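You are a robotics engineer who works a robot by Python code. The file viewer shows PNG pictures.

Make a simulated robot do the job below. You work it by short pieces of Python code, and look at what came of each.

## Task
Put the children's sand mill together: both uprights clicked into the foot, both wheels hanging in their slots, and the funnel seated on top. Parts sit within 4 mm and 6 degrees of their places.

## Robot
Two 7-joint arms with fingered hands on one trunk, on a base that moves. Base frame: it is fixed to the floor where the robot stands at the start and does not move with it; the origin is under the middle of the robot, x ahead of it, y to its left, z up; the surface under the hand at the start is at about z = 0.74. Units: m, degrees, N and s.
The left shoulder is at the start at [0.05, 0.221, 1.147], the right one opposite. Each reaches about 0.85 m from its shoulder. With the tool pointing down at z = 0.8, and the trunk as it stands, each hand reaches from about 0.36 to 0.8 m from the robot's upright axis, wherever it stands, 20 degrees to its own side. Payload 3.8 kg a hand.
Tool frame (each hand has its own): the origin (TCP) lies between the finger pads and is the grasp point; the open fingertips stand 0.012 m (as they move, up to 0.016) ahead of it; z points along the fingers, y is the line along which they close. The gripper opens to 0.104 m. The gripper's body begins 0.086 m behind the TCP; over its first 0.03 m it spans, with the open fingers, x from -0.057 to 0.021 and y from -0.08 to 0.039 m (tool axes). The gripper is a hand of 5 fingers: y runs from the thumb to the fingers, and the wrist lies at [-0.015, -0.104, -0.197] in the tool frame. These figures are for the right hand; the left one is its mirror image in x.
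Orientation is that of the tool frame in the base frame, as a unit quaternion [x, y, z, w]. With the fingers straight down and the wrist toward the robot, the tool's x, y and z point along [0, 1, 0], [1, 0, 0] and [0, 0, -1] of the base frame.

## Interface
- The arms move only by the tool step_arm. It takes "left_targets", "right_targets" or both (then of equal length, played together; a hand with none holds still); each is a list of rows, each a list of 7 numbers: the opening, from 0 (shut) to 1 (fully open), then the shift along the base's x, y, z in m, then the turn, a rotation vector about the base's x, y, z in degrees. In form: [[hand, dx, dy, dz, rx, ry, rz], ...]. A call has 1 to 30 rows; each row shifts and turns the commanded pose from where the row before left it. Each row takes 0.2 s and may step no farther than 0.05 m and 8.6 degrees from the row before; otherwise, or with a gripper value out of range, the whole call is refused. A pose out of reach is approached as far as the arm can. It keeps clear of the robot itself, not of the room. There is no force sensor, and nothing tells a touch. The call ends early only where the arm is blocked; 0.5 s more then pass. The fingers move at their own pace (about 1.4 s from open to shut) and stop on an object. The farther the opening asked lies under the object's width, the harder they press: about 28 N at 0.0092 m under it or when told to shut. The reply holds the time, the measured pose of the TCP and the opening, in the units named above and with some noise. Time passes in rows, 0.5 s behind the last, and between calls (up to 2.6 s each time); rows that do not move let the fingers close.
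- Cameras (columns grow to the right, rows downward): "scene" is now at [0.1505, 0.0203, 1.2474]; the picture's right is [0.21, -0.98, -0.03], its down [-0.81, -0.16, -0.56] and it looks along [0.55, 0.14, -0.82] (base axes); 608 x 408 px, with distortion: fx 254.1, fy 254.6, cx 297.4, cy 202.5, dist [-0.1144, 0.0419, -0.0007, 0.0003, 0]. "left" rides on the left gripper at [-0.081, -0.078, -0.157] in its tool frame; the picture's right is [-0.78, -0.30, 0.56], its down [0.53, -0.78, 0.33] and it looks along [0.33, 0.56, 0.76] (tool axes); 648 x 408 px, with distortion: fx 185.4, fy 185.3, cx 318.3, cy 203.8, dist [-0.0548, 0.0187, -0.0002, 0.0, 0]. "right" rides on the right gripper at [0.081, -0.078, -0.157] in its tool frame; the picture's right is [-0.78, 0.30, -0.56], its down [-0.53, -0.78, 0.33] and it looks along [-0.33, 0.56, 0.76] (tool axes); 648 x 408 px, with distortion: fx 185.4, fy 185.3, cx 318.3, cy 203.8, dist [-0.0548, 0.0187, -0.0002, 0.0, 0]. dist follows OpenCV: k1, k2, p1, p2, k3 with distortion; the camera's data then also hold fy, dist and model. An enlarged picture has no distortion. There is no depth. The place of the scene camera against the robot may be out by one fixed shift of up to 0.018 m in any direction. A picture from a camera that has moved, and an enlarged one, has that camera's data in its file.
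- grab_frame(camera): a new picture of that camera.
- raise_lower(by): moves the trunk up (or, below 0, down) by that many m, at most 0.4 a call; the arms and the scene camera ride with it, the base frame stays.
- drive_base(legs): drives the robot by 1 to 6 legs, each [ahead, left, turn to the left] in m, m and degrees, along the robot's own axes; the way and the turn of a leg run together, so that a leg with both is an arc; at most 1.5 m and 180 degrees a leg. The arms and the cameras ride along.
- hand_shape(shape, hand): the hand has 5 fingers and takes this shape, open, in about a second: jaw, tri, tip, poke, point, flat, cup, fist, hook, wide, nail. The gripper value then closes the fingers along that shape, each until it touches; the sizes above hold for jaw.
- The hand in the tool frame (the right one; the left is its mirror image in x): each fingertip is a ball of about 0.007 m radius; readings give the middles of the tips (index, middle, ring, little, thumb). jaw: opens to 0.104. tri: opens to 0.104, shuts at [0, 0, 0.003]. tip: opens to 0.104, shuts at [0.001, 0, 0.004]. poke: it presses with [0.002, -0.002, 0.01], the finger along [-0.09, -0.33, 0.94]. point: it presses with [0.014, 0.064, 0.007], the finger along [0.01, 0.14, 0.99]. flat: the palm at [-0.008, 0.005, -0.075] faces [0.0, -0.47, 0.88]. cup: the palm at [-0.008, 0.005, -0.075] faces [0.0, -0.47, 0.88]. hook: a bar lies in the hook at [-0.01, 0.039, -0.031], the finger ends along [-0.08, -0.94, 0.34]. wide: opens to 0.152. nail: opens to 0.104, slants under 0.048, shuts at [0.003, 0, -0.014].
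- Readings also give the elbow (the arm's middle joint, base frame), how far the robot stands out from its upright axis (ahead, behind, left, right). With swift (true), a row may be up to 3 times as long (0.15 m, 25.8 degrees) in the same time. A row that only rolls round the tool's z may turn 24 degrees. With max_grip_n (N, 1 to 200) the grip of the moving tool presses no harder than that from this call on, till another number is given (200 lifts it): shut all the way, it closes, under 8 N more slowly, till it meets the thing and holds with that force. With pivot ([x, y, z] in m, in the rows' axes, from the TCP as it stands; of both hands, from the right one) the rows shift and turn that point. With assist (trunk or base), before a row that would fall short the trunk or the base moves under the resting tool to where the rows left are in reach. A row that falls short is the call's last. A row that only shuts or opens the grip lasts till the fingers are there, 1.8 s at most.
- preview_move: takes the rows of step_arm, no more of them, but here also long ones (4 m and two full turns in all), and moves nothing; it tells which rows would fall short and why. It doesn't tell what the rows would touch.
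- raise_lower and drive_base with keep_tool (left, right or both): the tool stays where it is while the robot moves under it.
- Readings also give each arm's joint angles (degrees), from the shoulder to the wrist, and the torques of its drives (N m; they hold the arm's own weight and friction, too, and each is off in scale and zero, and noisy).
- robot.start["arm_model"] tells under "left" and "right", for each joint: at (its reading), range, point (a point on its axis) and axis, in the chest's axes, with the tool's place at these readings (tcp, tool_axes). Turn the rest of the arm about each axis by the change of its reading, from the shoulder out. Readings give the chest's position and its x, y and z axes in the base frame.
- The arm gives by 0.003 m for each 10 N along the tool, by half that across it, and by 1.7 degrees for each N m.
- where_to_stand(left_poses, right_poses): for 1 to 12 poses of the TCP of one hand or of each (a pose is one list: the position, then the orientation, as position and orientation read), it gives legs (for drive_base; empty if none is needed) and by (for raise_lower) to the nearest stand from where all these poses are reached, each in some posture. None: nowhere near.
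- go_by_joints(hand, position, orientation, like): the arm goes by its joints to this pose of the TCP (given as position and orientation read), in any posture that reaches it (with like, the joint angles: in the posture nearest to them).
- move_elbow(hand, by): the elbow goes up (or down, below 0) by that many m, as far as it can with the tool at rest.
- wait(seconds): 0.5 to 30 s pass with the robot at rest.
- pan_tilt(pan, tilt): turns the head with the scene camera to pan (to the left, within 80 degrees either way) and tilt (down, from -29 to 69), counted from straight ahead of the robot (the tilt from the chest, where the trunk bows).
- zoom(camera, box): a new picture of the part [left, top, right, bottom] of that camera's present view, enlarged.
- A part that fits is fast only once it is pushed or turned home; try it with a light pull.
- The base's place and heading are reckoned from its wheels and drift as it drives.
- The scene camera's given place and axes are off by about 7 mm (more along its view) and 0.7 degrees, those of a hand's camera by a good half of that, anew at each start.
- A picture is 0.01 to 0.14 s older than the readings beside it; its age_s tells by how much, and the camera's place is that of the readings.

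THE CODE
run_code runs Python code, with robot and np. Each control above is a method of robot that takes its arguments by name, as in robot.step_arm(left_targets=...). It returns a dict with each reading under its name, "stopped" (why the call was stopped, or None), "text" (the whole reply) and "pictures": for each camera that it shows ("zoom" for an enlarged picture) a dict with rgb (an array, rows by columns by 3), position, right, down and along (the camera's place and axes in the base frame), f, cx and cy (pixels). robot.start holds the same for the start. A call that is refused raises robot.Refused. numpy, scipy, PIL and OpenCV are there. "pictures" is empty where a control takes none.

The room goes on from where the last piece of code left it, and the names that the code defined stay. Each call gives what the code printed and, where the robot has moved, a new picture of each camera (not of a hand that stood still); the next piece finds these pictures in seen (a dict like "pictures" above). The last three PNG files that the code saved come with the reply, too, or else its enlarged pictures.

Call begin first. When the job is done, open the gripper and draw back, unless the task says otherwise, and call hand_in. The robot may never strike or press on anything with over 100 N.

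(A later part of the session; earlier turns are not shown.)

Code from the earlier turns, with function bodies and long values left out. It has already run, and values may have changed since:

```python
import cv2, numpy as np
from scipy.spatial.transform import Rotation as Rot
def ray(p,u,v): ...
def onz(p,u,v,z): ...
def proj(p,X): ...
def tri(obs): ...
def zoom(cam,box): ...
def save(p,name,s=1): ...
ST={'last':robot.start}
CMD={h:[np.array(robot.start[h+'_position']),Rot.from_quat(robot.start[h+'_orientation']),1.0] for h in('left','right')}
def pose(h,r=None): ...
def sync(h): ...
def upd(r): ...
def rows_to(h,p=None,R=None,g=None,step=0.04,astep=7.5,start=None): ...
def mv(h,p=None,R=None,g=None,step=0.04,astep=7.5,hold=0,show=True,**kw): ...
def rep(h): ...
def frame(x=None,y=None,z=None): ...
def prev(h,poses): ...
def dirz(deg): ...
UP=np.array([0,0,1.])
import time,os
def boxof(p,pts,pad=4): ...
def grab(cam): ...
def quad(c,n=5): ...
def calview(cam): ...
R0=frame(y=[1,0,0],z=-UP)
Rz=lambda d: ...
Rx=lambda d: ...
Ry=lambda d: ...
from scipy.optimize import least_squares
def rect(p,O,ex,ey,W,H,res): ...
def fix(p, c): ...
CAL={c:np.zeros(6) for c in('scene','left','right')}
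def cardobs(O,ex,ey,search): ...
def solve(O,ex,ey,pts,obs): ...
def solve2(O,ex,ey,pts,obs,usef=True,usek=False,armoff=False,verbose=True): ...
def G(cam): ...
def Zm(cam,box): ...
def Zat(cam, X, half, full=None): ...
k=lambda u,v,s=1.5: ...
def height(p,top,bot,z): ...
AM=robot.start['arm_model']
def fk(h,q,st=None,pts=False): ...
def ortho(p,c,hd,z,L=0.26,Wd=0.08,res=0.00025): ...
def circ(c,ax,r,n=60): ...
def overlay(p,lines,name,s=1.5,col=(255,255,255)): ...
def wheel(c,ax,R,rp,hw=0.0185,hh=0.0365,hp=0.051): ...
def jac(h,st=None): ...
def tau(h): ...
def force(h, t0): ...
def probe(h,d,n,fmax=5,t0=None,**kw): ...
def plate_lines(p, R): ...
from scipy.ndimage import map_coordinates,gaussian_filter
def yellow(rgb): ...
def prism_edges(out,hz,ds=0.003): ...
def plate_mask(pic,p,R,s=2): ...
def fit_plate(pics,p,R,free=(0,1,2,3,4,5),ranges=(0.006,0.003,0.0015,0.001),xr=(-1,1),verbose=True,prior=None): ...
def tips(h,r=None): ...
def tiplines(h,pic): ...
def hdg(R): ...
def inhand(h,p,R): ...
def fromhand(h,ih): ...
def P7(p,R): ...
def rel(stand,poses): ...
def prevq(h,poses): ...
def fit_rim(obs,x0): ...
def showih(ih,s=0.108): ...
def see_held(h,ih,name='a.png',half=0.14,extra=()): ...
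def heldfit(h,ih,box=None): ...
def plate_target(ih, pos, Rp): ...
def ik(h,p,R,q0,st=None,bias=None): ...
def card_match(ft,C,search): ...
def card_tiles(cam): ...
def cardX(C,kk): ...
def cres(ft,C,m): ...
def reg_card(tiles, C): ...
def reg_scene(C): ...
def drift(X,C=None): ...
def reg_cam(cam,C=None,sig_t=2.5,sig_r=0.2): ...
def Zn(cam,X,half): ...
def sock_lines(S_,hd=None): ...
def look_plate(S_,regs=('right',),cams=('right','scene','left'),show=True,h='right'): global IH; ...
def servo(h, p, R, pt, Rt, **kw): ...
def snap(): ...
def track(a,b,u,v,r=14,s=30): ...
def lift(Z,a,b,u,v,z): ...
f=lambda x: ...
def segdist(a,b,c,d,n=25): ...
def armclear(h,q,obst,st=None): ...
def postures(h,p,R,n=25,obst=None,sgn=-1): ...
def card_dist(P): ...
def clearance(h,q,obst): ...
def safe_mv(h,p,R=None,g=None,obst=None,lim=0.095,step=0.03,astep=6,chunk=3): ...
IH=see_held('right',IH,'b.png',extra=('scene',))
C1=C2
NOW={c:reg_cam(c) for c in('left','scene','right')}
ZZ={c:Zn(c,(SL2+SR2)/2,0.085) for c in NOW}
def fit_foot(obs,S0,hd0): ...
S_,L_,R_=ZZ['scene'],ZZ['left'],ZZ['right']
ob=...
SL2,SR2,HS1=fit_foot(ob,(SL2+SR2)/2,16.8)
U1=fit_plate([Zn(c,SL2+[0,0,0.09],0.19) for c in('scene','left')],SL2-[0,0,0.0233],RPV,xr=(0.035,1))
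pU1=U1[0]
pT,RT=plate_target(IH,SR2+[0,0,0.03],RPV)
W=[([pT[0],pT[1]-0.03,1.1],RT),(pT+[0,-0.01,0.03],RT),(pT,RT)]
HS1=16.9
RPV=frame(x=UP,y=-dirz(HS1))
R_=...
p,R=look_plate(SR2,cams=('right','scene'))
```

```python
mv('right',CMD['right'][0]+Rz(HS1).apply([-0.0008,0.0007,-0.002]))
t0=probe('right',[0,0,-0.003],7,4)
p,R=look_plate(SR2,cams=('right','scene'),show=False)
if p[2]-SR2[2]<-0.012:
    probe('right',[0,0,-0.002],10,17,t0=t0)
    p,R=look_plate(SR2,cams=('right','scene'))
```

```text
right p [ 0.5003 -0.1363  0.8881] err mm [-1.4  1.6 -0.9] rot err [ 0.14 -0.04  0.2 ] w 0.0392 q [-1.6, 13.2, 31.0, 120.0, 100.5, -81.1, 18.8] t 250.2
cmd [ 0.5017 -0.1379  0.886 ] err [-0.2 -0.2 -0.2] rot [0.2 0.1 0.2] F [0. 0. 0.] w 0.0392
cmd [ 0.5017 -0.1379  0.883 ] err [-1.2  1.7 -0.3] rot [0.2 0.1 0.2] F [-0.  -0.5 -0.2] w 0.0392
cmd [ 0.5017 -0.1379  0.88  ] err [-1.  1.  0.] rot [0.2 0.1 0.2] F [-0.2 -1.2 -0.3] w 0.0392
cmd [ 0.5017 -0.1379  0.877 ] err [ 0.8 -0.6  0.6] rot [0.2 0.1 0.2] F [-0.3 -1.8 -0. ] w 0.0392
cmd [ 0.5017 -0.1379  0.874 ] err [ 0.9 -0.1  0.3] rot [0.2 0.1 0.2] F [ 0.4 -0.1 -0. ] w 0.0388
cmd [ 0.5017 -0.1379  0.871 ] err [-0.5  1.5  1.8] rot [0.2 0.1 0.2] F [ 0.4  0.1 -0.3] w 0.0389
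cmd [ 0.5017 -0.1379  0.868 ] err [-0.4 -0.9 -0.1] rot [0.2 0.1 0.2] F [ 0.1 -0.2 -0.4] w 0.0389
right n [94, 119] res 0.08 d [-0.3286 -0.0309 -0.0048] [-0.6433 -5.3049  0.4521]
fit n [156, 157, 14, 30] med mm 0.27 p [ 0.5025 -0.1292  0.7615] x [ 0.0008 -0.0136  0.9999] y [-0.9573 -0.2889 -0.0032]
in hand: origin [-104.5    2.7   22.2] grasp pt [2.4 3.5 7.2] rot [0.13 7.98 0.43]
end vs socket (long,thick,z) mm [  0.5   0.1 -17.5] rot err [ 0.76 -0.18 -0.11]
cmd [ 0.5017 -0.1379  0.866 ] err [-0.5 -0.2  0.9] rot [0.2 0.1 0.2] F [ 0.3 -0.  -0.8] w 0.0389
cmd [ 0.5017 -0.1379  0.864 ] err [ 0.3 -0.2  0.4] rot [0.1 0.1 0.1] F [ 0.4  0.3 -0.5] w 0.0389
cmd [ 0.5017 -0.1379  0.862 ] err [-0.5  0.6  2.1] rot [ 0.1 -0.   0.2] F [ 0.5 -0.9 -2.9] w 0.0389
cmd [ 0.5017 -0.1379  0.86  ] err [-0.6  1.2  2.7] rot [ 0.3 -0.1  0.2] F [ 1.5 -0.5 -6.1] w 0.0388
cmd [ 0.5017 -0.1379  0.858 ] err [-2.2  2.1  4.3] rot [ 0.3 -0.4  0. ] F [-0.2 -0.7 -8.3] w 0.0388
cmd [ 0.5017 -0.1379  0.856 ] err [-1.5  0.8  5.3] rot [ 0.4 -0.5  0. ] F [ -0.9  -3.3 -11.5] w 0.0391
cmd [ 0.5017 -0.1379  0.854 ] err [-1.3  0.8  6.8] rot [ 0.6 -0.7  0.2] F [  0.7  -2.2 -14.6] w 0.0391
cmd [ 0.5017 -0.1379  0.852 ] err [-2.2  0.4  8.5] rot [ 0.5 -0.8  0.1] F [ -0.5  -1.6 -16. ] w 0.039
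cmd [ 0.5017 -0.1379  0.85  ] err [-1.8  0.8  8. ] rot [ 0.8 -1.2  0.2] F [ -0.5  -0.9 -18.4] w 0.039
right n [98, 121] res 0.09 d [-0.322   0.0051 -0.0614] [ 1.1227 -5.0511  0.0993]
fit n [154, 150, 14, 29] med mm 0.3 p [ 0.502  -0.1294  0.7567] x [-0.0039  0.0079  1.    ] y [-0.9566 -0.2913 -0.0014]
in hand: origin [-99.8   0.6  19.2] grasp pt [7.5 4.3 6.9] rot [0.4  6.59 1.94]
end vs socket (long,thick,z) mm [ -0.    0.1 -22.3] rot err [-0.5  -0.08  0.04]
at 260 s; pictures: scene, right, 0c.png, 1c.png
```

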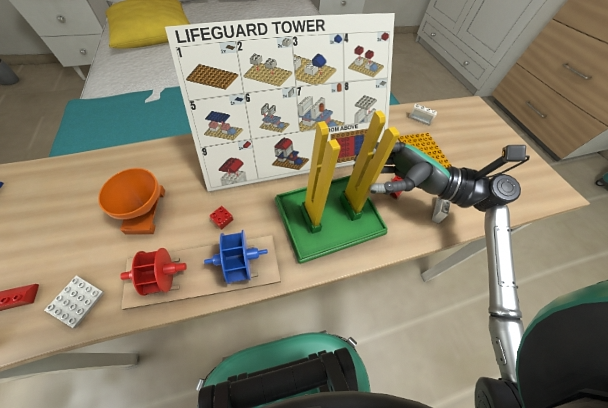

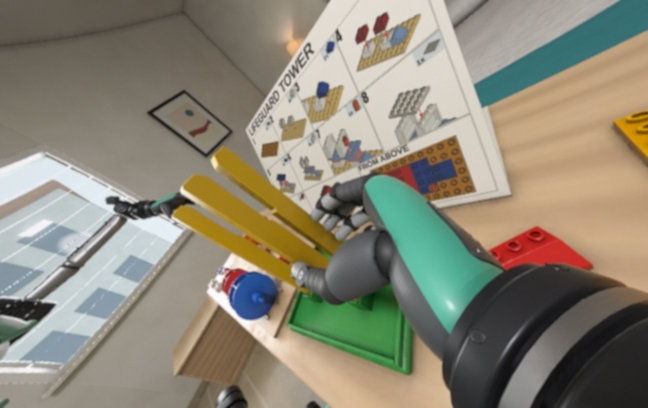

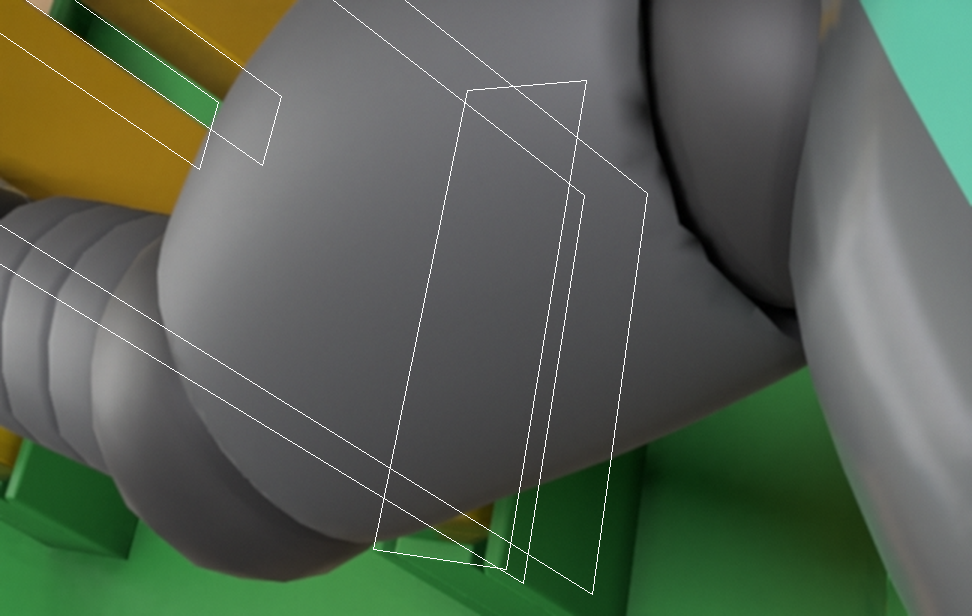

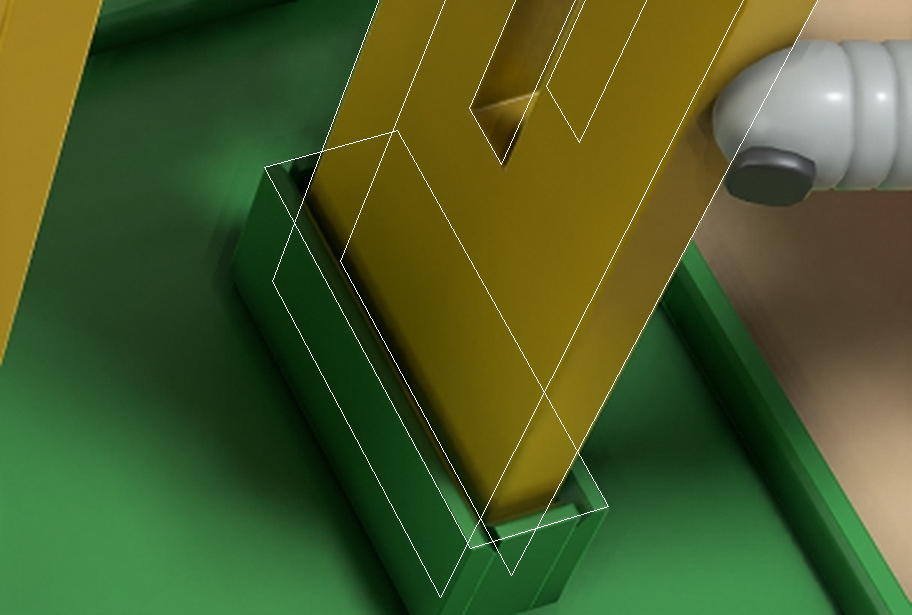

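```python
BX={'scene':boxof(G('scene'),np.vstack(sock_lines(SL2)+sock_lines(SR2)+[SR2+[0,0,0.07],SR2+[-0.05,-0.08,-0.04]]),4)}
probe('right',[0,0,0.0035],3,99,t0=t0)
s1=snap()
probe('right',[0,0,0.0015],4,5,t0=t0)
s2=snap()
Zs=fix(zoom('scene',BX['scene']),NOW['scene'])
save(np.vstack([s1['scene'],s2['scene']]),'scene.png',1.2)
Rs=Rz(HS1)
for n,X in dict(Rsock=SR2+Rs.apply([-0.029,0.0095,0]),Rsock_far=SR2+Rs.apply([0.029,0.0095,0]),Lsock=SL2+Rs.apply([-0.029,0.0095,0]),slotR=SR2+Rs.apply([0,0.005,0.045]),slotL=SL2+Rs.apply([0,0.005,0.045])).items():
    u,v=proj(Zs,X)[0]
    try:
        A,A0,m=track(s1['scene'],s2['scene'],u,v,r=12,s=22);d=proj(Zs,X+[0,0,0.001])[0]-[u,v];print(n,A-A0,'mm up',round((A-A0)@d/(d@d),1),round(m,2))
    except Exception as e: print(n,e)
```

```text
cmd [ 0.5017 -0.1379  0.8535] err [-1.7  0.8  5. ] rot [ 0.7 -1.1  0.2] F [ -1.   -2.7 -12.8] w 0.039
cmd [ 0.5017 -0.1379  0.857 ] err [-1.2 -0.5  4. ] rot [ 0.2 -0.7  0. ] F [-0.7 -2.5 -7.1] w 0.039
cmd [ 0.5017 -0.1379  0.8605] err [0.2 1.7 1.8] rot [ 0.1 -0.3  0.1] F [ 0.9 -2.3 -1. ] w 0.0391
cmd [ 0.5017 -0.1379  0.862 ] err [-0.1  0.8  0.1] rot [-0.  -0.2  0.2] F [-0.3 -3.1  0.7] w 0.0391
cmd [ 0.5017 -0.1379  0.8635] err [-0.2 -0.3 -0.4] rot [ 0.1 -0.3  0. ] F [-0.9 -2.9  2.3] w 0.0386
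cmd [ 0.5017 -0.1379  0.865 ] err [ 1.3  0.3 -0.6] rot [ 0.1 -0.3  0.1] F [-1.1 -2.6  3.5] w 0.0387
cmd [ 0.5017 -0.1379  0.8665] err [ 0.   0.7 -1.6] rot [ 0.1 -0.3  0.1] F [-0.8 -1.3  3.8] w 0.0387
Rsock [11.0918 -3.3353] mm up 4.5 0.98
Rsock_far [ 9.0755 -1.4325] mm up 2.4 0.98
Lsock [ 8.8906 -2.2462] mm up 2.8 0.97
slotR [ 7.8633 -7.1382] mm up 4.5 0.97
slotL [ 5.9389 -6.1398] mm up 3.7 0.99
at 263 s; pictures: scene, right, scene.png
```

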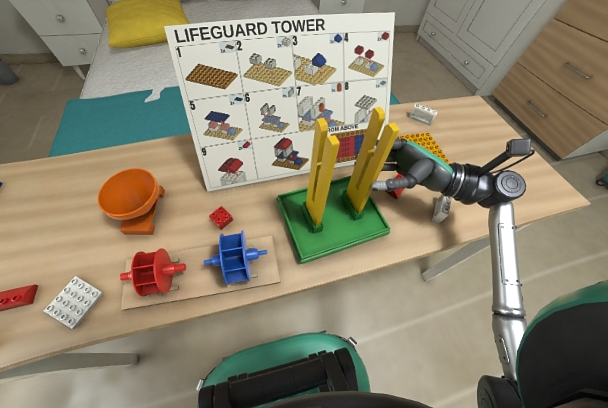

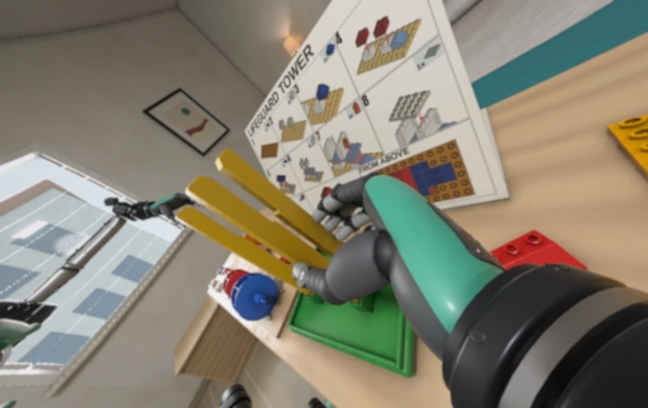

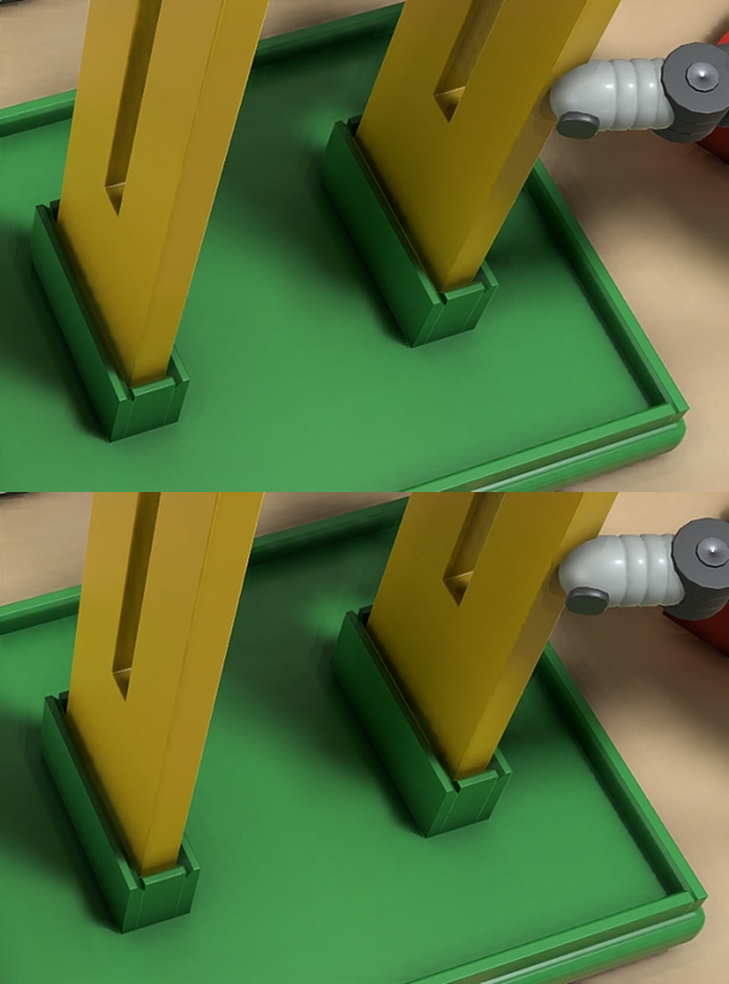

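```python
probe('right',[0,0,-0.0025],3,3,t0=t0)
mv('right',g=0.75,hold=1)
zt=CMD['right'][1].apply([0,0,1.]);zt[2]=0
mv('right',CMD['right'][0]-0.03*zt+[0,0,0.03],step=0.008)
mv('right',CMD['right'][0]-0.03*zt+[0,0,0.10],step=0.02,hold=1)
NOW={c:reg_cam(c) for c in('left','scene','right')}
pics=[Zn(c,(SL2+SR2)/2+[0,0,0.09],0.2) for c in('scene','left','right')]
U1=fit_plate(pics,SL2-[0,0,0.0225],RPV,xr=(0.035,1));U2=fit_plate(pics,SR2-[0,0,0.0225],RPV,xr=(0.035,1))
print(np.linalg.norm(U1[0]-U2[0]),np.linalg.norm(U1[0]+U1[1].apply([0.22,0,0])-U2[0]-U2[1].apply([0.22,0,0])))
for i,Z in enumerate(pics): overlay(Z,plate_lines(*U1)+plate_lines(*U2),f'{i}.png')
```

```text
cmd [ 0.5017 -0.1379  0.864 ] err [-0.4  0.2 -1.5] rot [ 0.2 -0.3 -0. ] F [-0.9  0.8  1.4] w 0.0387
cmd [ 0.5017 -0.1379  0.8615] err [-0.7 -0.6  0.8] rot [ 0.3 -0.7  0.2] F [ 0.9  1.9 -3. ] w 0.0386
right p [ 0.5031 -0.1373  0.8605] err mm [ 1.4  0.6 -1. ] rot err [-0.05  0.1   0.12] w 0.0788 q [-3.3, 13.4, 29.2, 116.3, 101.0, -79.7, 13.5] t 266.2
right p [ 0.5086 -0.1665  0.8921] err mm [-1.5 -0.   0.6] rot err [-0.05  0.1   0.12] w 0.0788 q [-1.1, 17.6, 33.5, 115.9, 104.7, -82.1, 17.8] t 267.9
right p [ 0.5198 -0.1971  0.9927] err mm [ 1.3 -2.1  1.2] rot err [-0.1   0.03  0.07] w 0.0788 q [6.5, 27.8, 39.2, 118.3, 110.3, -83.4, 33.0] t 269.4
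left n [147, 141] res 0.04 d [-0.1078  0.1665  0.0966] [ 0.3528 -3.0542  1.2938]
scene n [129, 124] res 0.05 d [0.031  0.0218 0.0132] [-0.2857  0.277  -0.04  ]
right n [77, 90] res 0.1 d [-0.3246  0.0642 -0.0306] [ 0.8992 -4.9709  1.5998]
fit n [127, 98, 100] med mm 0.18 p [ 0.4761 -0.0495  0.7556] x [-0.0014  0.0063  1.    ] y [-0.9607 -0.2777  0.0004]
fit n [151, 158, 63] med mm 0.31 p [ 0.5006 -0.1316  0.7571] x [-0.0019  0.0095  1.    ] y [-0.9607 -0.2774  0.0008]
0.08570762574813921 0.0849998325170928
at 269 s; pictures: scene, right, 0.png, 1.png, 2.png
```

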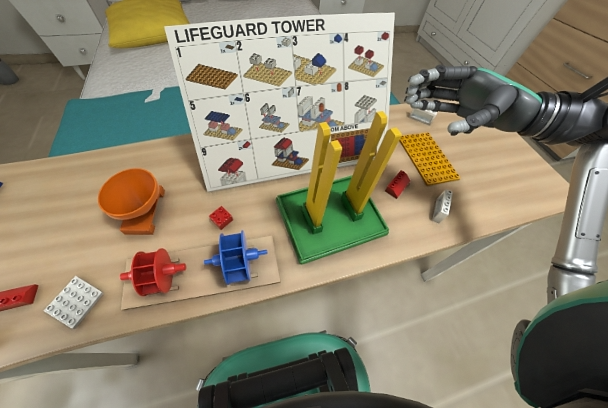

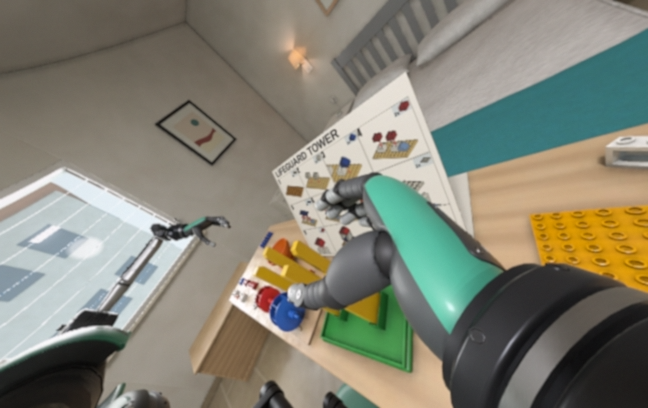

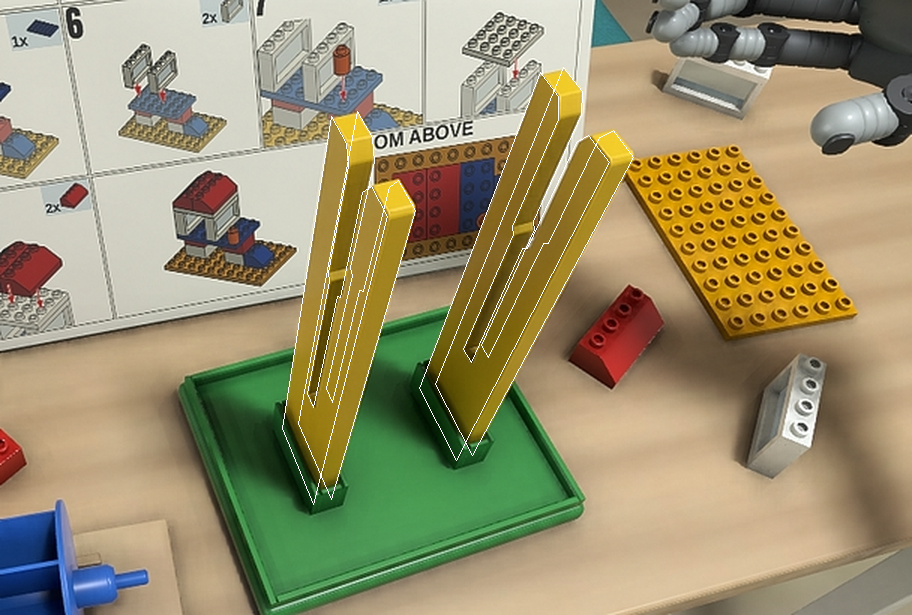

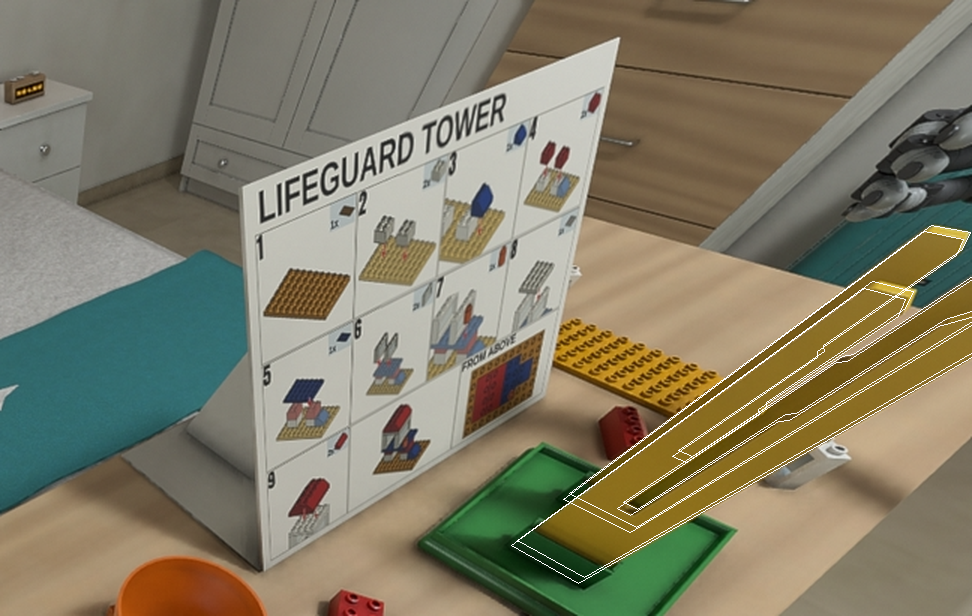

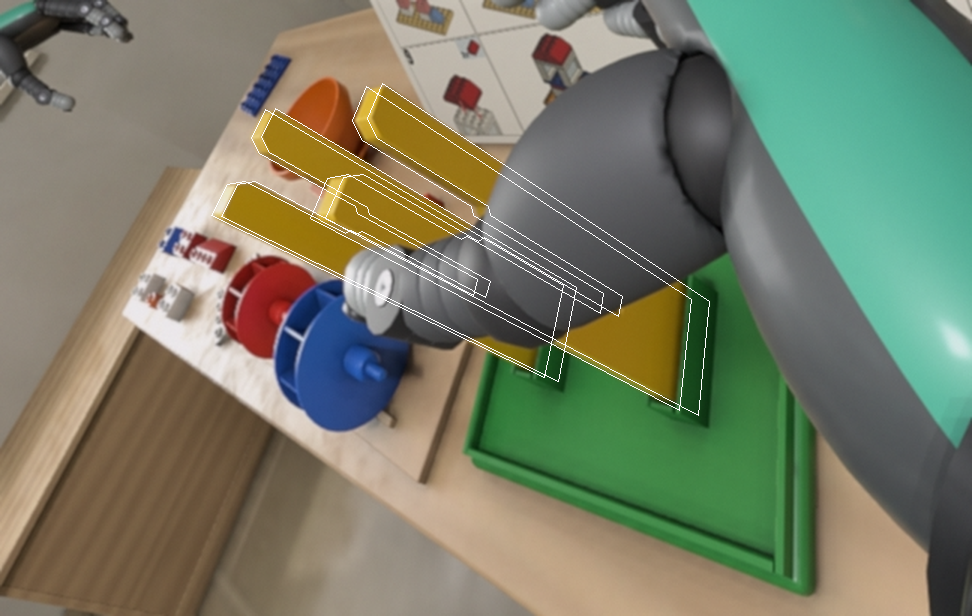

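```python
HM=16.5;M0=(U1[0]+U2[0])/2;print(M0)
def wheel_tool(h,c,hd,alpha,phi,r):
    # tool pose pinching the flanges: fingers point away from the robot, tilted down by alpha
    u=dirz(hd);v=dirz(hd+90);a=np.radians(alpha);f=np.radians(phi)
    z=np.cos(a)*u-np.sin(a)*UP;R=frame(y=-v if h=='right' else v,z=z)
    contact=np.array(c)-r*np.cos(f)*u+r*np.sin(f)*UP
    return contact-R.apply([-0.0025 if h=='right' else 0.0025,0,0.004]),R
cbw=drift([0.3891,0.0833,0.788]);crw=drift([0.3684,0.2183,0.781])
def wposes(h):
    return [wheel_tool(h,cbw,9.2,45,27,0.032),wheel_tool(h,crw,9.2,45,27,0.028),wheel_tool(h,[M0[0],M0[1],1.01],HM,30,12,0.032),wheel_tool(h,[M0[0],M0[1],0.8275],HM,30,12,0.032)]
bx,by,bh=ST['last']['robot x, y, heading']
def to_now(stand,p,R):
    # express a pose as seen from another stand, placed at the present stand
    x,y,a=stand;return Rz(bh-a).apply(np.array(p)-[x,y,0])+[bx,by,0],Rz(bh-a)*R
def ikm(h,p,R,q0):
    rg=np.array(AM[h]['range']);mid=rg.mean(1);hw=(rg[:,1]-rg[:,0])/2
    def f(q):
        pp,RR=fk(h,q);return np.r_[(pp-p)*1000,(RR*R.inv()).as_rotvec(degrees=True)*3,((q-mid)/hw)**4*0.3,max(0,q[1]-70)*0.02]
    s=least_squares(f,np.clip(q0,rg[:,0]+.1,rg[:,1]-.1),bounds=(rg[:,0],rg[:,1]),max_nfev=60);q=s.x
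    return q,np.linalg.norm(s.fun[:6]),np.min(np.minimum(q-rg[:,0],rg[:,1]-q))
t=time.time()
for h,stands in(('right',[(-0.1,0.1,12),(-0.1,0.2,12),(-0.15,0.15,12),(-0.1,0.2,0),(-0.05,0.25,0)]),('left',[(-0.1,-0.1,12),(-0.1,-0.2,12),(-0.15,-0.25,12),(-0.05,-0.25,20),(-0.1,-0.3,20)])):
    for st in stands:
        out=[ikm(h,*to_now(st,p,R),np.array([10,30,0,110,60,-80,0.])) for p,R in wposes(h)]
        print(h,st,[(round(e,1),round(m)) for q,e,m in out],[np.round(q).astype(int).tolist() for q,e,m in out])
print(time.time()-t)
```

```text
[ 0.4883 -0.0906  0.7563]
right (-0.1, 0.1, 12) [(np.float64(0.0), 13), (np.float64(0.0), 3), (np.float64(5.6), 0), (np.float64(0.0), 7)] [[3, -10, -38, 124, -71, -99, 117], [17, -20, -50, 98, -71, -110, 131], [-40, 102, 60, 144, 34, -99, 167], [-4, 10, -2, 137, -36, -69, 114]]
right (-0.1, 0.2, 12) [(np.float64(0.0), 6), (np.float64(0.0), 11), (np.float64(5.6), 0), (np.float64(0.0), 7)] [[-7, -2, -26, 138, -61, -91, 112], [3, -12, -43, 119, -74, -101, 122], [-2, 60, 31, 144, 21, -92, 127], [-10, 12, 18, 137, -16, -59, 106]]
right (-0.15, 0.15, 12) [(np.float64(0.0), 14), (np.float64(0.0), 8), (np.float64(0.0), 8), (np.float64(0.0), 16)] [[6, -9, -26, 125, -63, -92, 111], [18, -15, -42, 103, -67, -105, 126], [-32, 94, 51, 136, 29, -87, 157], [3, 12, 7, 128, -25, -64, 109]]
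right (-0.1, 0.2, 0) [(np.float64(0.0), 14), (np.float64(0.0), 9), (np.float64(0.0), 7), (np.float64(0.0), 15)] [[-1, -7, -34, 130, -62, -88, 108], [10, -14, -52, 110, -69, -101, 122], [-31, 101, 49, 137, 32, -79, 159], [3, 14, 1, 129, -20, -61, 105]]
right (-0.05, 0.25, 0) [(np.float64(0.0), 2), (np.float64(0.0), 10), (np.float64(3.7), 0), (np.float64(0.0), 8)] [[-12, 2, -31, 142, -59, -86, 109], [-11, -13, -50, 125, -80, -89, 118], [2, 65, 25, 144, 26, -84, 128], [-9, 15, 13, 136, -9, -56, 101]]
left (-0.1, -0.1, 12) [(np.float64(0.0), 12), (np.float64(0.0), 16), (np.float64(44.1), 0), (np.float64(10.5), 0)] [[11, -11, -38, 116, -66, -97, 116], [5, -2, -19, 128, -51, -86, 107], [58, -23, -57, 86, -53, -115, 134], [52, -23, -66, 66, -42, -115, 161]]
left (-0.1, -0.2, 12) [(np.float64(0.0), 18), (np.float64(0.0), 17), (np.float64(8.6), 0), (np.float64(0.0), 6)] [[9, -5, -24, 124, -55, -90, 108], [7, 6, -3, 127, -34, -81, 101], [53, -23, -44, 92, -64, -115, 122], [37, -17, -49, 83, -62, -106, 145]]
left (-0.15, -0.25, 12) [(np.float64(0.0), 20), (np.float64(0.0), 29), (np.float64(0.0), 2), (np.float64(0.0), 8)] [[19, -3, -16, 115, -47, -86, 106], [18, 10, 0, 115, -27, -78, 101], [61, -18, -39, 85, -54, -113, 125], [42, -15, -42, 78, -58, -99, 144]]
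left (-0.05, -0.25, 20) [(np.float64(0.0), 15), (np.float64(0.0), 16), (np.float64(3.7), 0), (np.float64(0.0), 8)] [[4, -5, -23, 129, -51, -83, 102], [6, 10, -3, 128, -26, -77, 98], [47, -23, -49, 102, -65, -115, 116], [27, -15, -51, 94, -67, -101, 138]]
left (-0.1, -0.3, 20) [(np.float64(0.0), 19), (np.float64(0.0), 30), (np.float64(0.0), 3), (np.float64(0.0), 9)] [[15, -4, -15, 119, -43, -81, 99], [18, 13, -1, 114, -21, -75, 98], [55, -18, -43, 96, -54, -112, 119], [33, -14, -44, 89, -62, -94, 138]]
16.1301486492157
at 269 s; pictures: none, as the robot has not moved
```

```python
def ikm(h,p,R,q0,st=None):
    rg=np.array(AM[h]['range']);mid=rg.mean(1);hw=(rg[:,1]-rg[:,0])/2
    def f(q):
        pp,RR=fk(h,q,st);return np.r_[(pp-p)*1000,(RR*R.inv()).as_rotvec(degrees=True)*3,((q-mid)/hw)**4*0.3,max(0,q[1]-60)*0.02]
    s=least_squares(f,np.clip(q0,rg[:,0]+.1,rg[:,1]-.1),bounds=(rg[:,0],rg[:,1]),max_nfev=80);q=s.x
    return q,float(np.linalg.norm(s.fun[:6])),np.min(np.minimum(q-rg[:,0],rg[:,1]-q))
for h,stands in(('right',[(-0.15,0.15,0),(-0.2,0.15,5),(-0.18,0.2,0),(-0.2,0.25,0),(-0.15,0.25,-10)]),('left',[(-0.1,-0.35,15),(-0.1,-0.35,25),(-0.15,-0.35,15)])):
    for st in stands:
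        out=[ikm(h,*pr,np.array([10,30,0,110,0,-80,100.]),robot.start) for pr in rel(st,wposes(h))]
        print(h,st,[(round(e,1),round(m)) for q,e,m in out],[np.round(q).astype(int).tolist() for q,e,m in out])
```

```text
right (-0.15, 0.15, 0) [(0.0, 20), (0.0, 9), (0.0, 23), (0.0, 38)] [[13, -3, -38, 103, -53, -89, 126], [26, -14, -55, 80, -50, -100, 142], [28, 17, -12, 121, -18, -83, 104], [13, 20, -18, 106, -30, -59, 127]]
right (-0.2, 0.15, 5) [(0.0, 21), (0.0, 11), (0.0, 30), (0.0, 38)] [[18, -2, -32, 98, -49, -89, 126], [32, -12, -49, 76, -46, -99, 143], [31, 14, -5, 114, -19, -79, 101], [15, 15, -8, 100, -31, -55, 121]]
right (-0.18, 0.2, 0) [(0.0, 24), (0.0, 14), (0.0, 30), (0.0, 38)] [[14, 1, -31, 104, -47, -85, 122], [24, -9, -48, 86, -50, -96, 137], [30, 15, -3, 114, -14, -76, 97], [15, 15, -7, 100, -25, -50, 116]]
right (-0.2, 0.25, 0) [(0.0, 30), (0.0, 18), (0.0, 36), (0.0, 39)] [[16, 7, -27, 104, -40, -83, 121], [22, -5, -42, 91, -49, -91, 132], [33, 23, -2, 108, -5, -71, 99], [18, 16, -1, 93, -19, -45, 109]]
right (-0.15, 0.25, -10) [(0.0, 26), (0.0, 15), (0.0, 34), (0.0, 38)] [[13, 3, -36, 106, -43, -81, 119], [20, -8, -53, 92, -50, -92, 132], [35, 19, -11, 110, -5, -73, 99], [19, 15, -12, 96, -19, -46, 110]]
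left (-0.1, -0.35, 15) [(0.0, 35), (0.0, 41), (0.0, 14), (0.0, 19)] [[11, 20, -15, 109, -27, -77, 119], [11, 18, 7, 100, -17, -60, 101], [39, -9, -33, 100, -55, -100, 121], [26, -4, -36, 86, -57, -86, 145]]
left (-0.1, -0.35, 25) [(0.0, 34), (0.0, 43), (0.0, 12), (0.0, 15)] [[19, 11, -23, 101, -30, -74, 115], [23, 20, -11, 91, -16, -61, 108], [48, -11, -44, 90, -45, -102, 128], [35, -8, -48, 75, -51, -86, 149]]
left (-0.15, -0.35, 15) [(0.0, 36), (0.0, 40), (0.0, 15), (0.0, 17)] [[20, 13, -15, 99, -30, -75, 117], [21, 17, 2, 90, -20, -60, 104], [49, -8, -34, 87, -48, -99, 128], [37, -6, -38, 71, -52, -85, 150]]
at 269 s; pictures: none, as the robot has not moved
```

```python
r=upd(robot.raise_lower(by=0.06));sync('left');sync('right');print(r['right_position'],r['left_position'],r['chest position'])
r=upd(robot.drive_base(legs=[[-0.192,0,0],[0,0.253,0],[0,0,-11.5]]));sync('left');sync('right');print(r['robot x, y, heading'],r['right_position'],r['left_position'],r['right_joint angles'],r['left_joint angles'])
upd(robot.pan_tilt(pan=-18,tilt=30))
```

```text
[0.5183, -0.1964, 1.0513] [0.451, 0.4805, 1.0406] [0.0711, -0.0066, 1.1506]
[-0.1824, 0.2006, -0.0] [0.2276, -0.0704, 1.0528] [0.2943, 0.6033, 1.0392] [4.1, 29.2, 35.2, 114.6, 109.4, -81.4, 30.9] [46.1, 91.9, -29.6, 93.2, 125.1, -64.6, -4.5]
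at 276 s; pictures: scene, right, left
```

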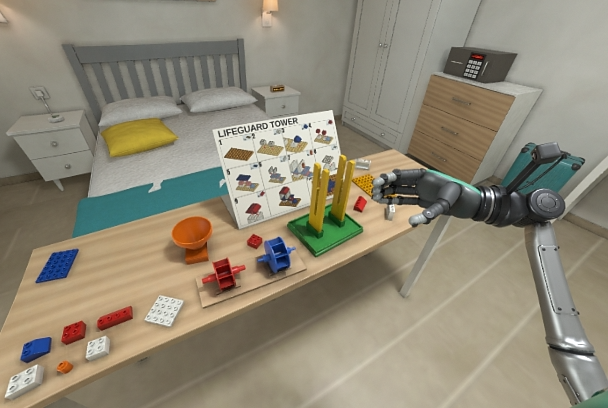

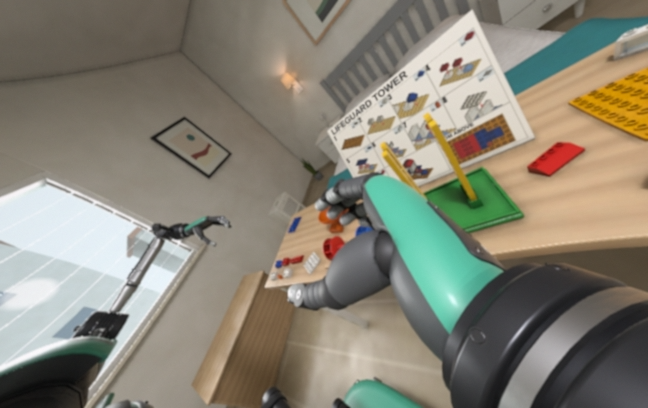

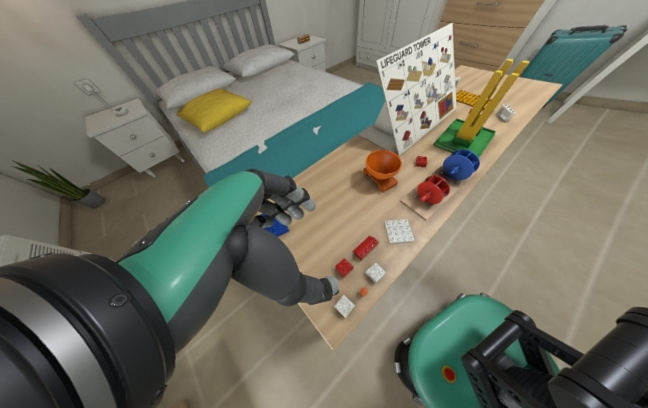

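```python
Cold=C1
TR=[fix(t,CAL['right']) for t in card_tiles('right')]+[fix(t,CAL['left']) for t in card_tiles('left')]
C1=reg_card(TR,C1);reg_scene(C1)
def carry(X,Ca,Cb):
    A=np.stack([Ca[1],Ca[2],np.cross(Ca[1],Ca[2])],1);B=np.stack([Cb[1],Cb[2],np.cross(Cb[1],Cb[2])],1);return (np.array(X)-Ca[0])@(B@A.T).T+Cb[0]
def colscore(rgb,kind):
    f=gaussian_filter(rgb.astype(float),(0.7,0.7,0));R,Gc,B=f[...,0],f[...,1],f[...,2];S=R+Gc+B+20
    if kind=='blue': return np.clip((B-np.maximum(R,Gc))/S/0.17,0,1)
    if kind=='red': return np.clip(((R-np.maximum(B,Gc))/S-0.1)/0.25,0,1)*np.clip((0.2-(Gc-B)/(R+10))/0.08,0,1)
    if kind=='orange': return np.clip(((R-Gc)/S-0.1)/0.14,0,1)
WM={'blue':dict(R=0.042,rp=0.0034,hw=0.0183),'red':dict(R=0.036,rp=0.0058,hw=0.0183)}
def wheel_cyls(w):
    hw=w['hw'];C=[]
    for s in(1,-1): C+=[(s*hw,s*(hw-0.0025),w['R']),(s*hw,s*0.0345,0.009),(s*0.0365,s*0.0505,w['rp'])]
    return C
def basis(ax):
    ax=ax/np.linalg.norm(ax);a=np.cross(ax,UP);a/=np.linalg.norm(a);return ax,a,np.cross(ax,a)
def wheel_lines(c,ax,kind):
    ax,a,b=basis(ax);t=np.linspace(0,2*np.pi,60)[:,None];return [c+h*ax+r*(np.cos(t)*a+np.sin(t)*b) for h0,h1,r in wheel_cyls(WM[kind]) for h in ((h0,) if r>0.02 else (h1,))]
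def fit_wheel(pics,c,ax,kind,ranges=(0.006,0.003,0.0015,0.001),verbose=True,flat=False,hmax=1):
    w=WM[kind];Y=[colscore(q['rgb'],kind) for q in pics];c=np.array(c,float);ax=np.array(ax,float);cy=wheel_cyls(w)
    smp=lambda im,xy,o=1:map_coordinates(im,[xy[...,1],xy[...,0]],order=o,mode='nearest')
    for rg in ranges:
        ax,a,b=basis(ax);Bm=np.stack([ax,a,b],1);M=[]
        for q,y in zip(pics,Y):
            H,W=y.shape;P=[];T=[];m=np.zeros((H*2,W*2),np.uint8);o=Bm.T@(q['position']-c);th0=np.arctan2(o[2],o[1]);d=np.hypot(o[1],o[2])
            for h0,h1,r in cy+[(w['hw']-0.001,-w['hw']+0.001,w['R']-0.002)]:
                t=np.linspace(0,2*np.pi,72,endpoint=False);ring=np.vstack([np.c_[np.full(72,h),r*np.cos(t),r*np.sin(t)] for h in(h0,h1)])
                cv2.fillConvexPoly(m,cv2.convexHull(np.round(((proj(q,ring@Bm.T+c)+0.5)*2-0.5)*16).astype(np.int32)),1,shift=4)
                if h0*h1<0 or max(abs(h0),abs(h1))>hmax: continue
                st=1 if r>0.02 else 5;tt=np.tile(np.c_[np.zeros(72),-np.sin(t),np.cos(t)],(2,1))
                sel=np.arange(144)[::st] if r>0.02 else (np.arange(72,144)[::st] if r<0.007 else np.array([],int))
                P+=list(ring[sel]);T+=list(tt[sel])
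                if r<0.02 and d>r:
                    for sg in(1,-1):
                        th=th0+sg*np.arccos(r/d)
                        for h in np.linspace(h0,h1,9)[1:-1]: P.append([h,r*np.cos(th),r*np.sin(th)]);T.append([1,0,0])
            P=np.array(P);T=np.array(T,float);X=P@Bm.T+c;uv=proj(q,X);t=proj(q,X+T@Bm.T*1e-4)-uv;t/=np.linalg.norm(t,axis=1,keepdims=True)+1e-12;n=np.c_[t[:,1],-t[:,0]]
            A=smp(m,(uv+1.2*n+0.5)*2-0.5,0).astype(int);B=smp(m,(uv-1.2*n+0.5)*2-0.5,0).astype(int)
            ok=(A!=B)&(uv[:,0]>4)&(uv[:,0]<W-5)&(uv[:,1]>4)&(uv[:,1]<H-5);n=n*np.where(A>B,-1,1)[:,None];sc=((X-q['position'])@q['along'])/q['f'];idx=[];tg=[]
            for i in np.where(ok)[0]:
                r=max(rg/sc[i],3);s=np.arange(-r-2,r+2.01,0.25);v=smp(y,uv[i]+s[:,None]*n[i]);g=v[:-12]-v[12:];j=np.argmax(g)
                if g[j]<0.35 or j==0 or j==len(g)-1: continue
                lo=max(0,j-6);hi=min(len(g),j+7);ww=np.clip(g[lo:hi]-0.6*g[j],0,None);idx.append(i);tg.append(uv[i]+(ww@s[6:-6][lo:hi]/ww.sum())*n[i])
            idx=np.array(idx,int);M.append((q,P[idx],np.array(tg).reshape(-1,2),n[idx],sc[idx]))
        def app(x): return c+x[:3],Rot.from_rotvec((0 if flat else x[3])*a+x[4]*b).as_matrix()@Bm
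        def f(x):
            c2,B2=app(x);return np.r_[np.concatenate([((proj(q,P@B2.T+c2)-tg)*n).sum(1)*sc*1000 for q,P,tg,n,sc in M if len(P)]),x*5]
        s=least_squares(f,np.zeros(5),loss='cauchy',f_scale=max(0.3,rg*200),x_scale=[.001]*3+[.01]*2);e=f(s.x)[:-5];c,B2=app(s.x);ax=B2[:,0]
    if verbose: print(kind,'n',[len(m[1]) for m in M],'med',np.median(np.abs(e)).round(2),'c',c,'axis hd',round(np.degrees(np.arctan2(ax[1],ax[0]))-90,2),'tilt',round(np.degrees(np.arcsin(ax[2])),2))
    return c,ax
NOW={c:reg_cam(c) for c in('left','scene')}
cbw=drift([0.3891,0.0833,0.788]);crw=drift([0.3684,0.2183,0.781])
pics=[Zn(c,(cbw+crw)/2,0.14) for c in('scene','left')]
cbw,abw=fit_wheel(pics,cbw,dirz(99.2),'blue');crw,arw=fit_wheel(pics,crw,dirz(99.2),'red')
for i,Z in enumerate(pics): overlay(Z,wheel_lines(cbw,abw,'blue')+wheel_lines(crw,arw,'red'),f'{i}.png')
M1=carry(M0,Cold,C1);print(M1)
```

```text
card n [86, 118, 147, 141] res [np.float64(0.35), np.float64(0.49), np.float64(0.35), np.float64(0.36)] shift [ 0.9762 -0.0456  1.3389] yaw -0.22459858559643284
scene n [133, 119] res 0.04 [-0.5343  0.2489 -0.1603] [-15.0072  -9.778  -14.4994]
left n [147, 141] res 0.08 d [-0.0764 -0.0432  0.2186] [ 0.5322 -3.7591  1.7845]
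scene n [133, 119] res 0.04 d [0.0075 0.0125 0.0025] [-0.1877  0.1011  0.059 ]
blue n [136, 114] med 0.42 c [0.3904 0.0838 0.7914] axis hd 7.74 tilt -1.57
red n [159, 118] med 0.27 c [0.3693 0.2178 0.7853] axis hd 8.44 tilt -0.8
[ 0.486  -0.0926  0.7569]
at 276 s; pictures: 0.png, 1.png
```

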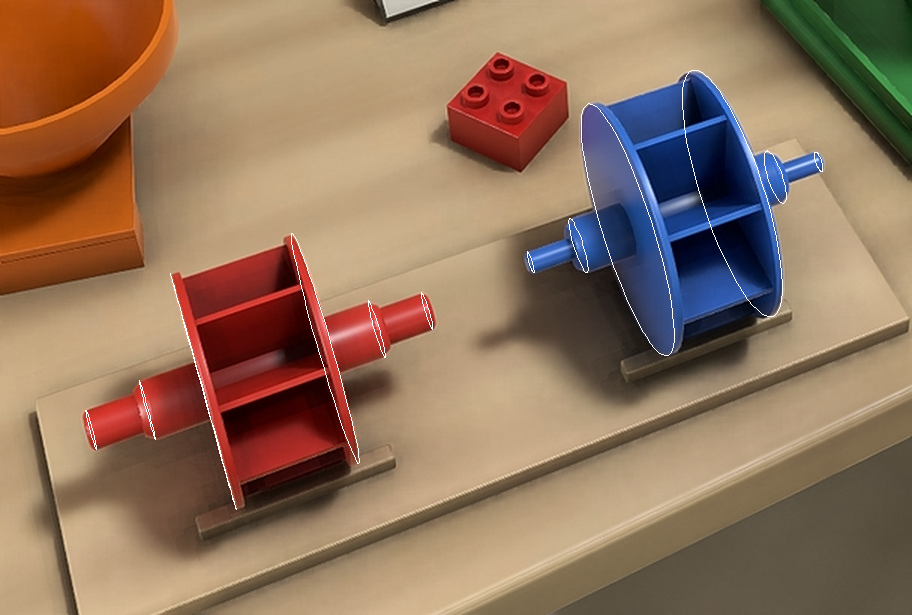

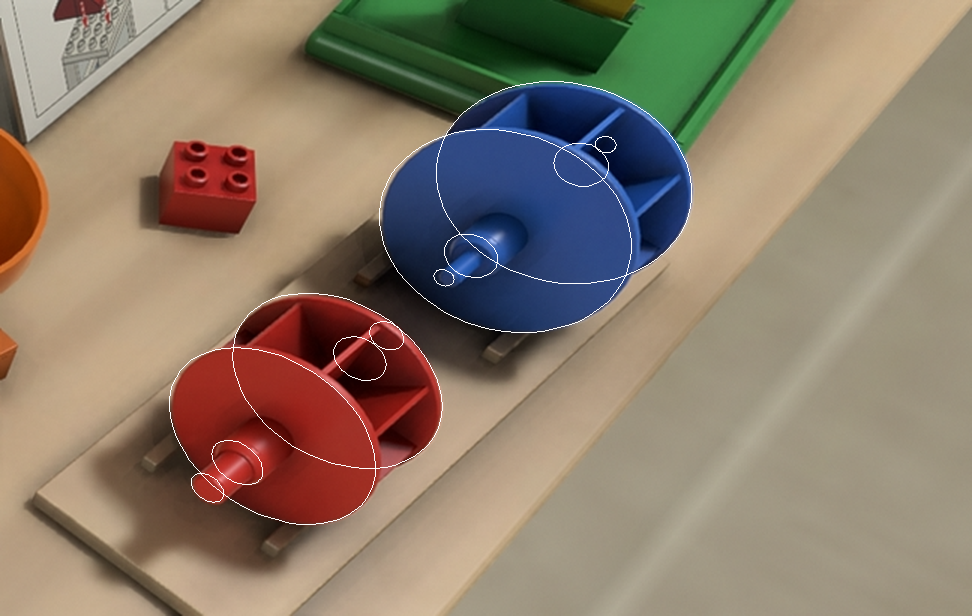

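```python
r=upd(robot.hand_shape(shape='tri',hand='right'));CMD['right'][2]=1.0;print(r['right_fingertips'])
for g in(0.55,0.35):
    r=mv('right',g=g,show=False);print(g,r['right_gripper_width'],r['right_fingertips'])
save(Zm('right',[250,140,430,330]),'a.png',1.5)
mv('right',g=0.55,show=False)
HM=16.3
pG,RG=wheel_tool('right',cbw,8.6,45,27,0.032);zg=RG.apply([0,0,1.])
pE,RE=wheel_tool('right',[M1[0],M1[1],1.01],HM,30,12,0.032);pF,_=wheel_tool('right',[M1[0],M1[1],0.8275],HM,30,12,0.032)
Wp=[([0.3,-0.0,1.0],Rot.from_rotvec(0.5*(RG*CMD['right'][1].inv()).as_rotvec())*CMD['right'][1]),(pG-0.1*zg,RG)]
print(prevq('right',Wp+[(pG,RG),(pG+[0,0,0.1],RG),([0.40,0.0,1.02],RE),(pE,RE),(pF,RE)]))
```

```text
[[0.0076, 0.0558, 0.0048], [-0.0091, 0.0586, 0.0047], [-0.0251, -0.0069, -0.0521], [-0.0375, -0.0098, -0.055], [0.0008, -0.0587, 0.0019]]
0.55 0.055 [[0.0077, 0.035, 0.0036], [-0.0085, 0.0345, 0.0044], [-0.0248, -0.0072, -0.056], [-0.0379, -0.0085, -0.0616], [0.0, -0.0361, 0.0033]]
0.35 0.0376 [[0.0087, 0.0251, 0.0039], [-0.0095, 0.0249, 0.0031], [-0.0248, -0.0072, -0.056], [-0.0379, -0.0085, -0.0616], [-0.0001, -0.0263, 0.0022]]
right hand would fall short: row 2 (row 2: joint 4 at its end (1 is at the shoulder); short by 0.113 m and 38.0 degrees; another posture of the arm reaches the last pose; with assist the robot looks for a place from which the rows are in reach)
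at 281 s; pictures: scene, right, a.png
```

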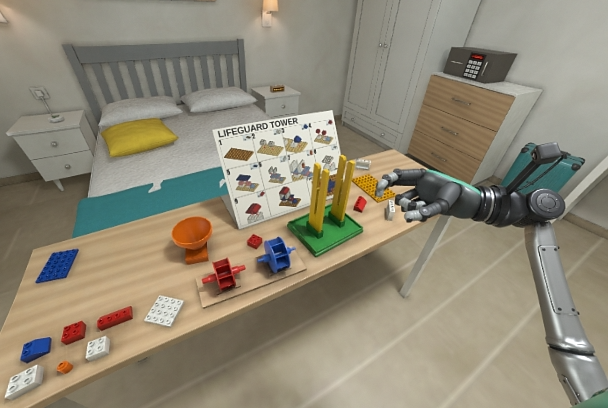

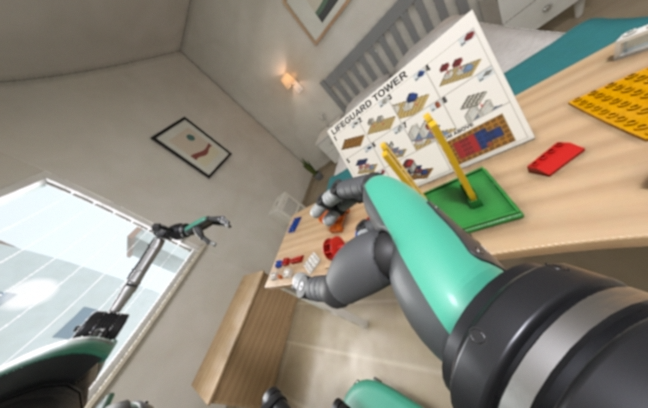

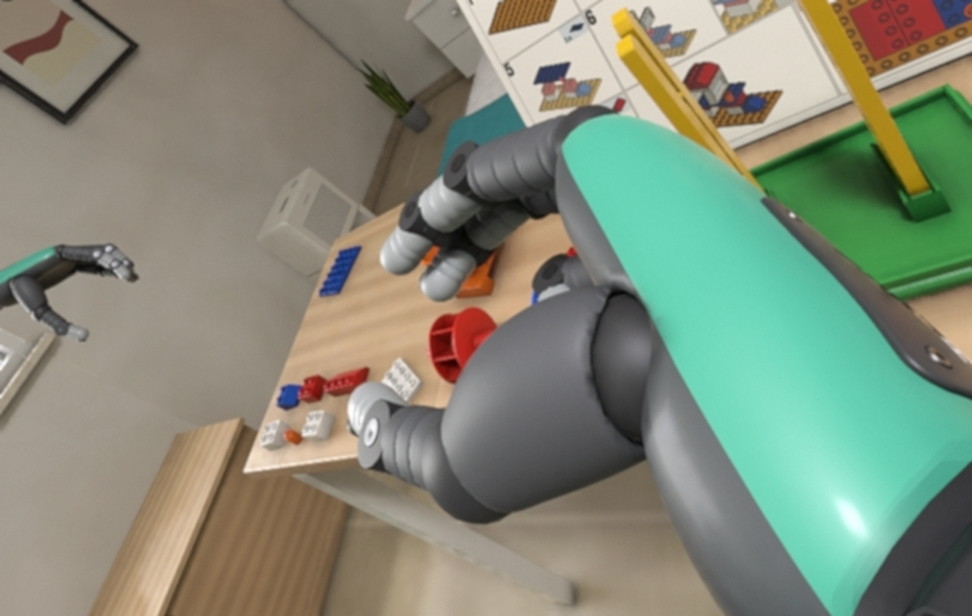

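```python
def wheel_tool(h,c,hd,alpha,phi,r):
    u=dirz(hd);v=dirz(hd+90);a=np.radians(alpha);f=np.radians(phi)
    z=np.cos(a)*u-np.sin(a)*UP;R=frame(y=-v if h=='right' else v,z=z)
    return np.array(c)-r*np.cos(f)*u+r*np.sin(f)*UP-R.apply([0,0,0.0035]),R
pG,RG=wheel_tool('right',cbw,8.6,45,32,0.031);zg=RG.apply([0,0,1.])
pE,RE=wheel_tool('right',[M1[0],M1[1],1.01],HM,28,15,0.031);pF,_=wheel_tool('right',[M1[0],M1[1],0.8275],HM,28,15,0.031)
rest=[(pG-0.06*zg,RG),(pG,RG),(pG+[0,0,0.1],RG),([0.40,0.0,1.02],RE),(pE,RE),(pF,RE)]
Rc=CMD['right'][1];half=lambda a,b,f=0.5:Rot.from_rotvec(f*(b*a.inv()).as_rotvec())*a
opts={'a':[([0.35,-0.02,1.05],Rc),([0.38,0.03,0.98],half(Rc,RG)),([0.38,0.08,0.93],RG)],
'b':[([0.33,0.0,1.0],Rx(40)*R0),([0.36,0.05,0.95],Rz(-30)*R0),([0.37,0.08,0.92],RG)],
'c':[([0.33,0.0,0.92],Rc),([0.35,0.04,0.9],half(Rc,RG)),([0.35,0.08,0.88],RG)]}
for n,o in opts.items(): print(n,prevq('right',o+rest))
```

```text
a every row is in reach
b every row is in reach
c every row is in reach
at 281 s; pictures: scene
```

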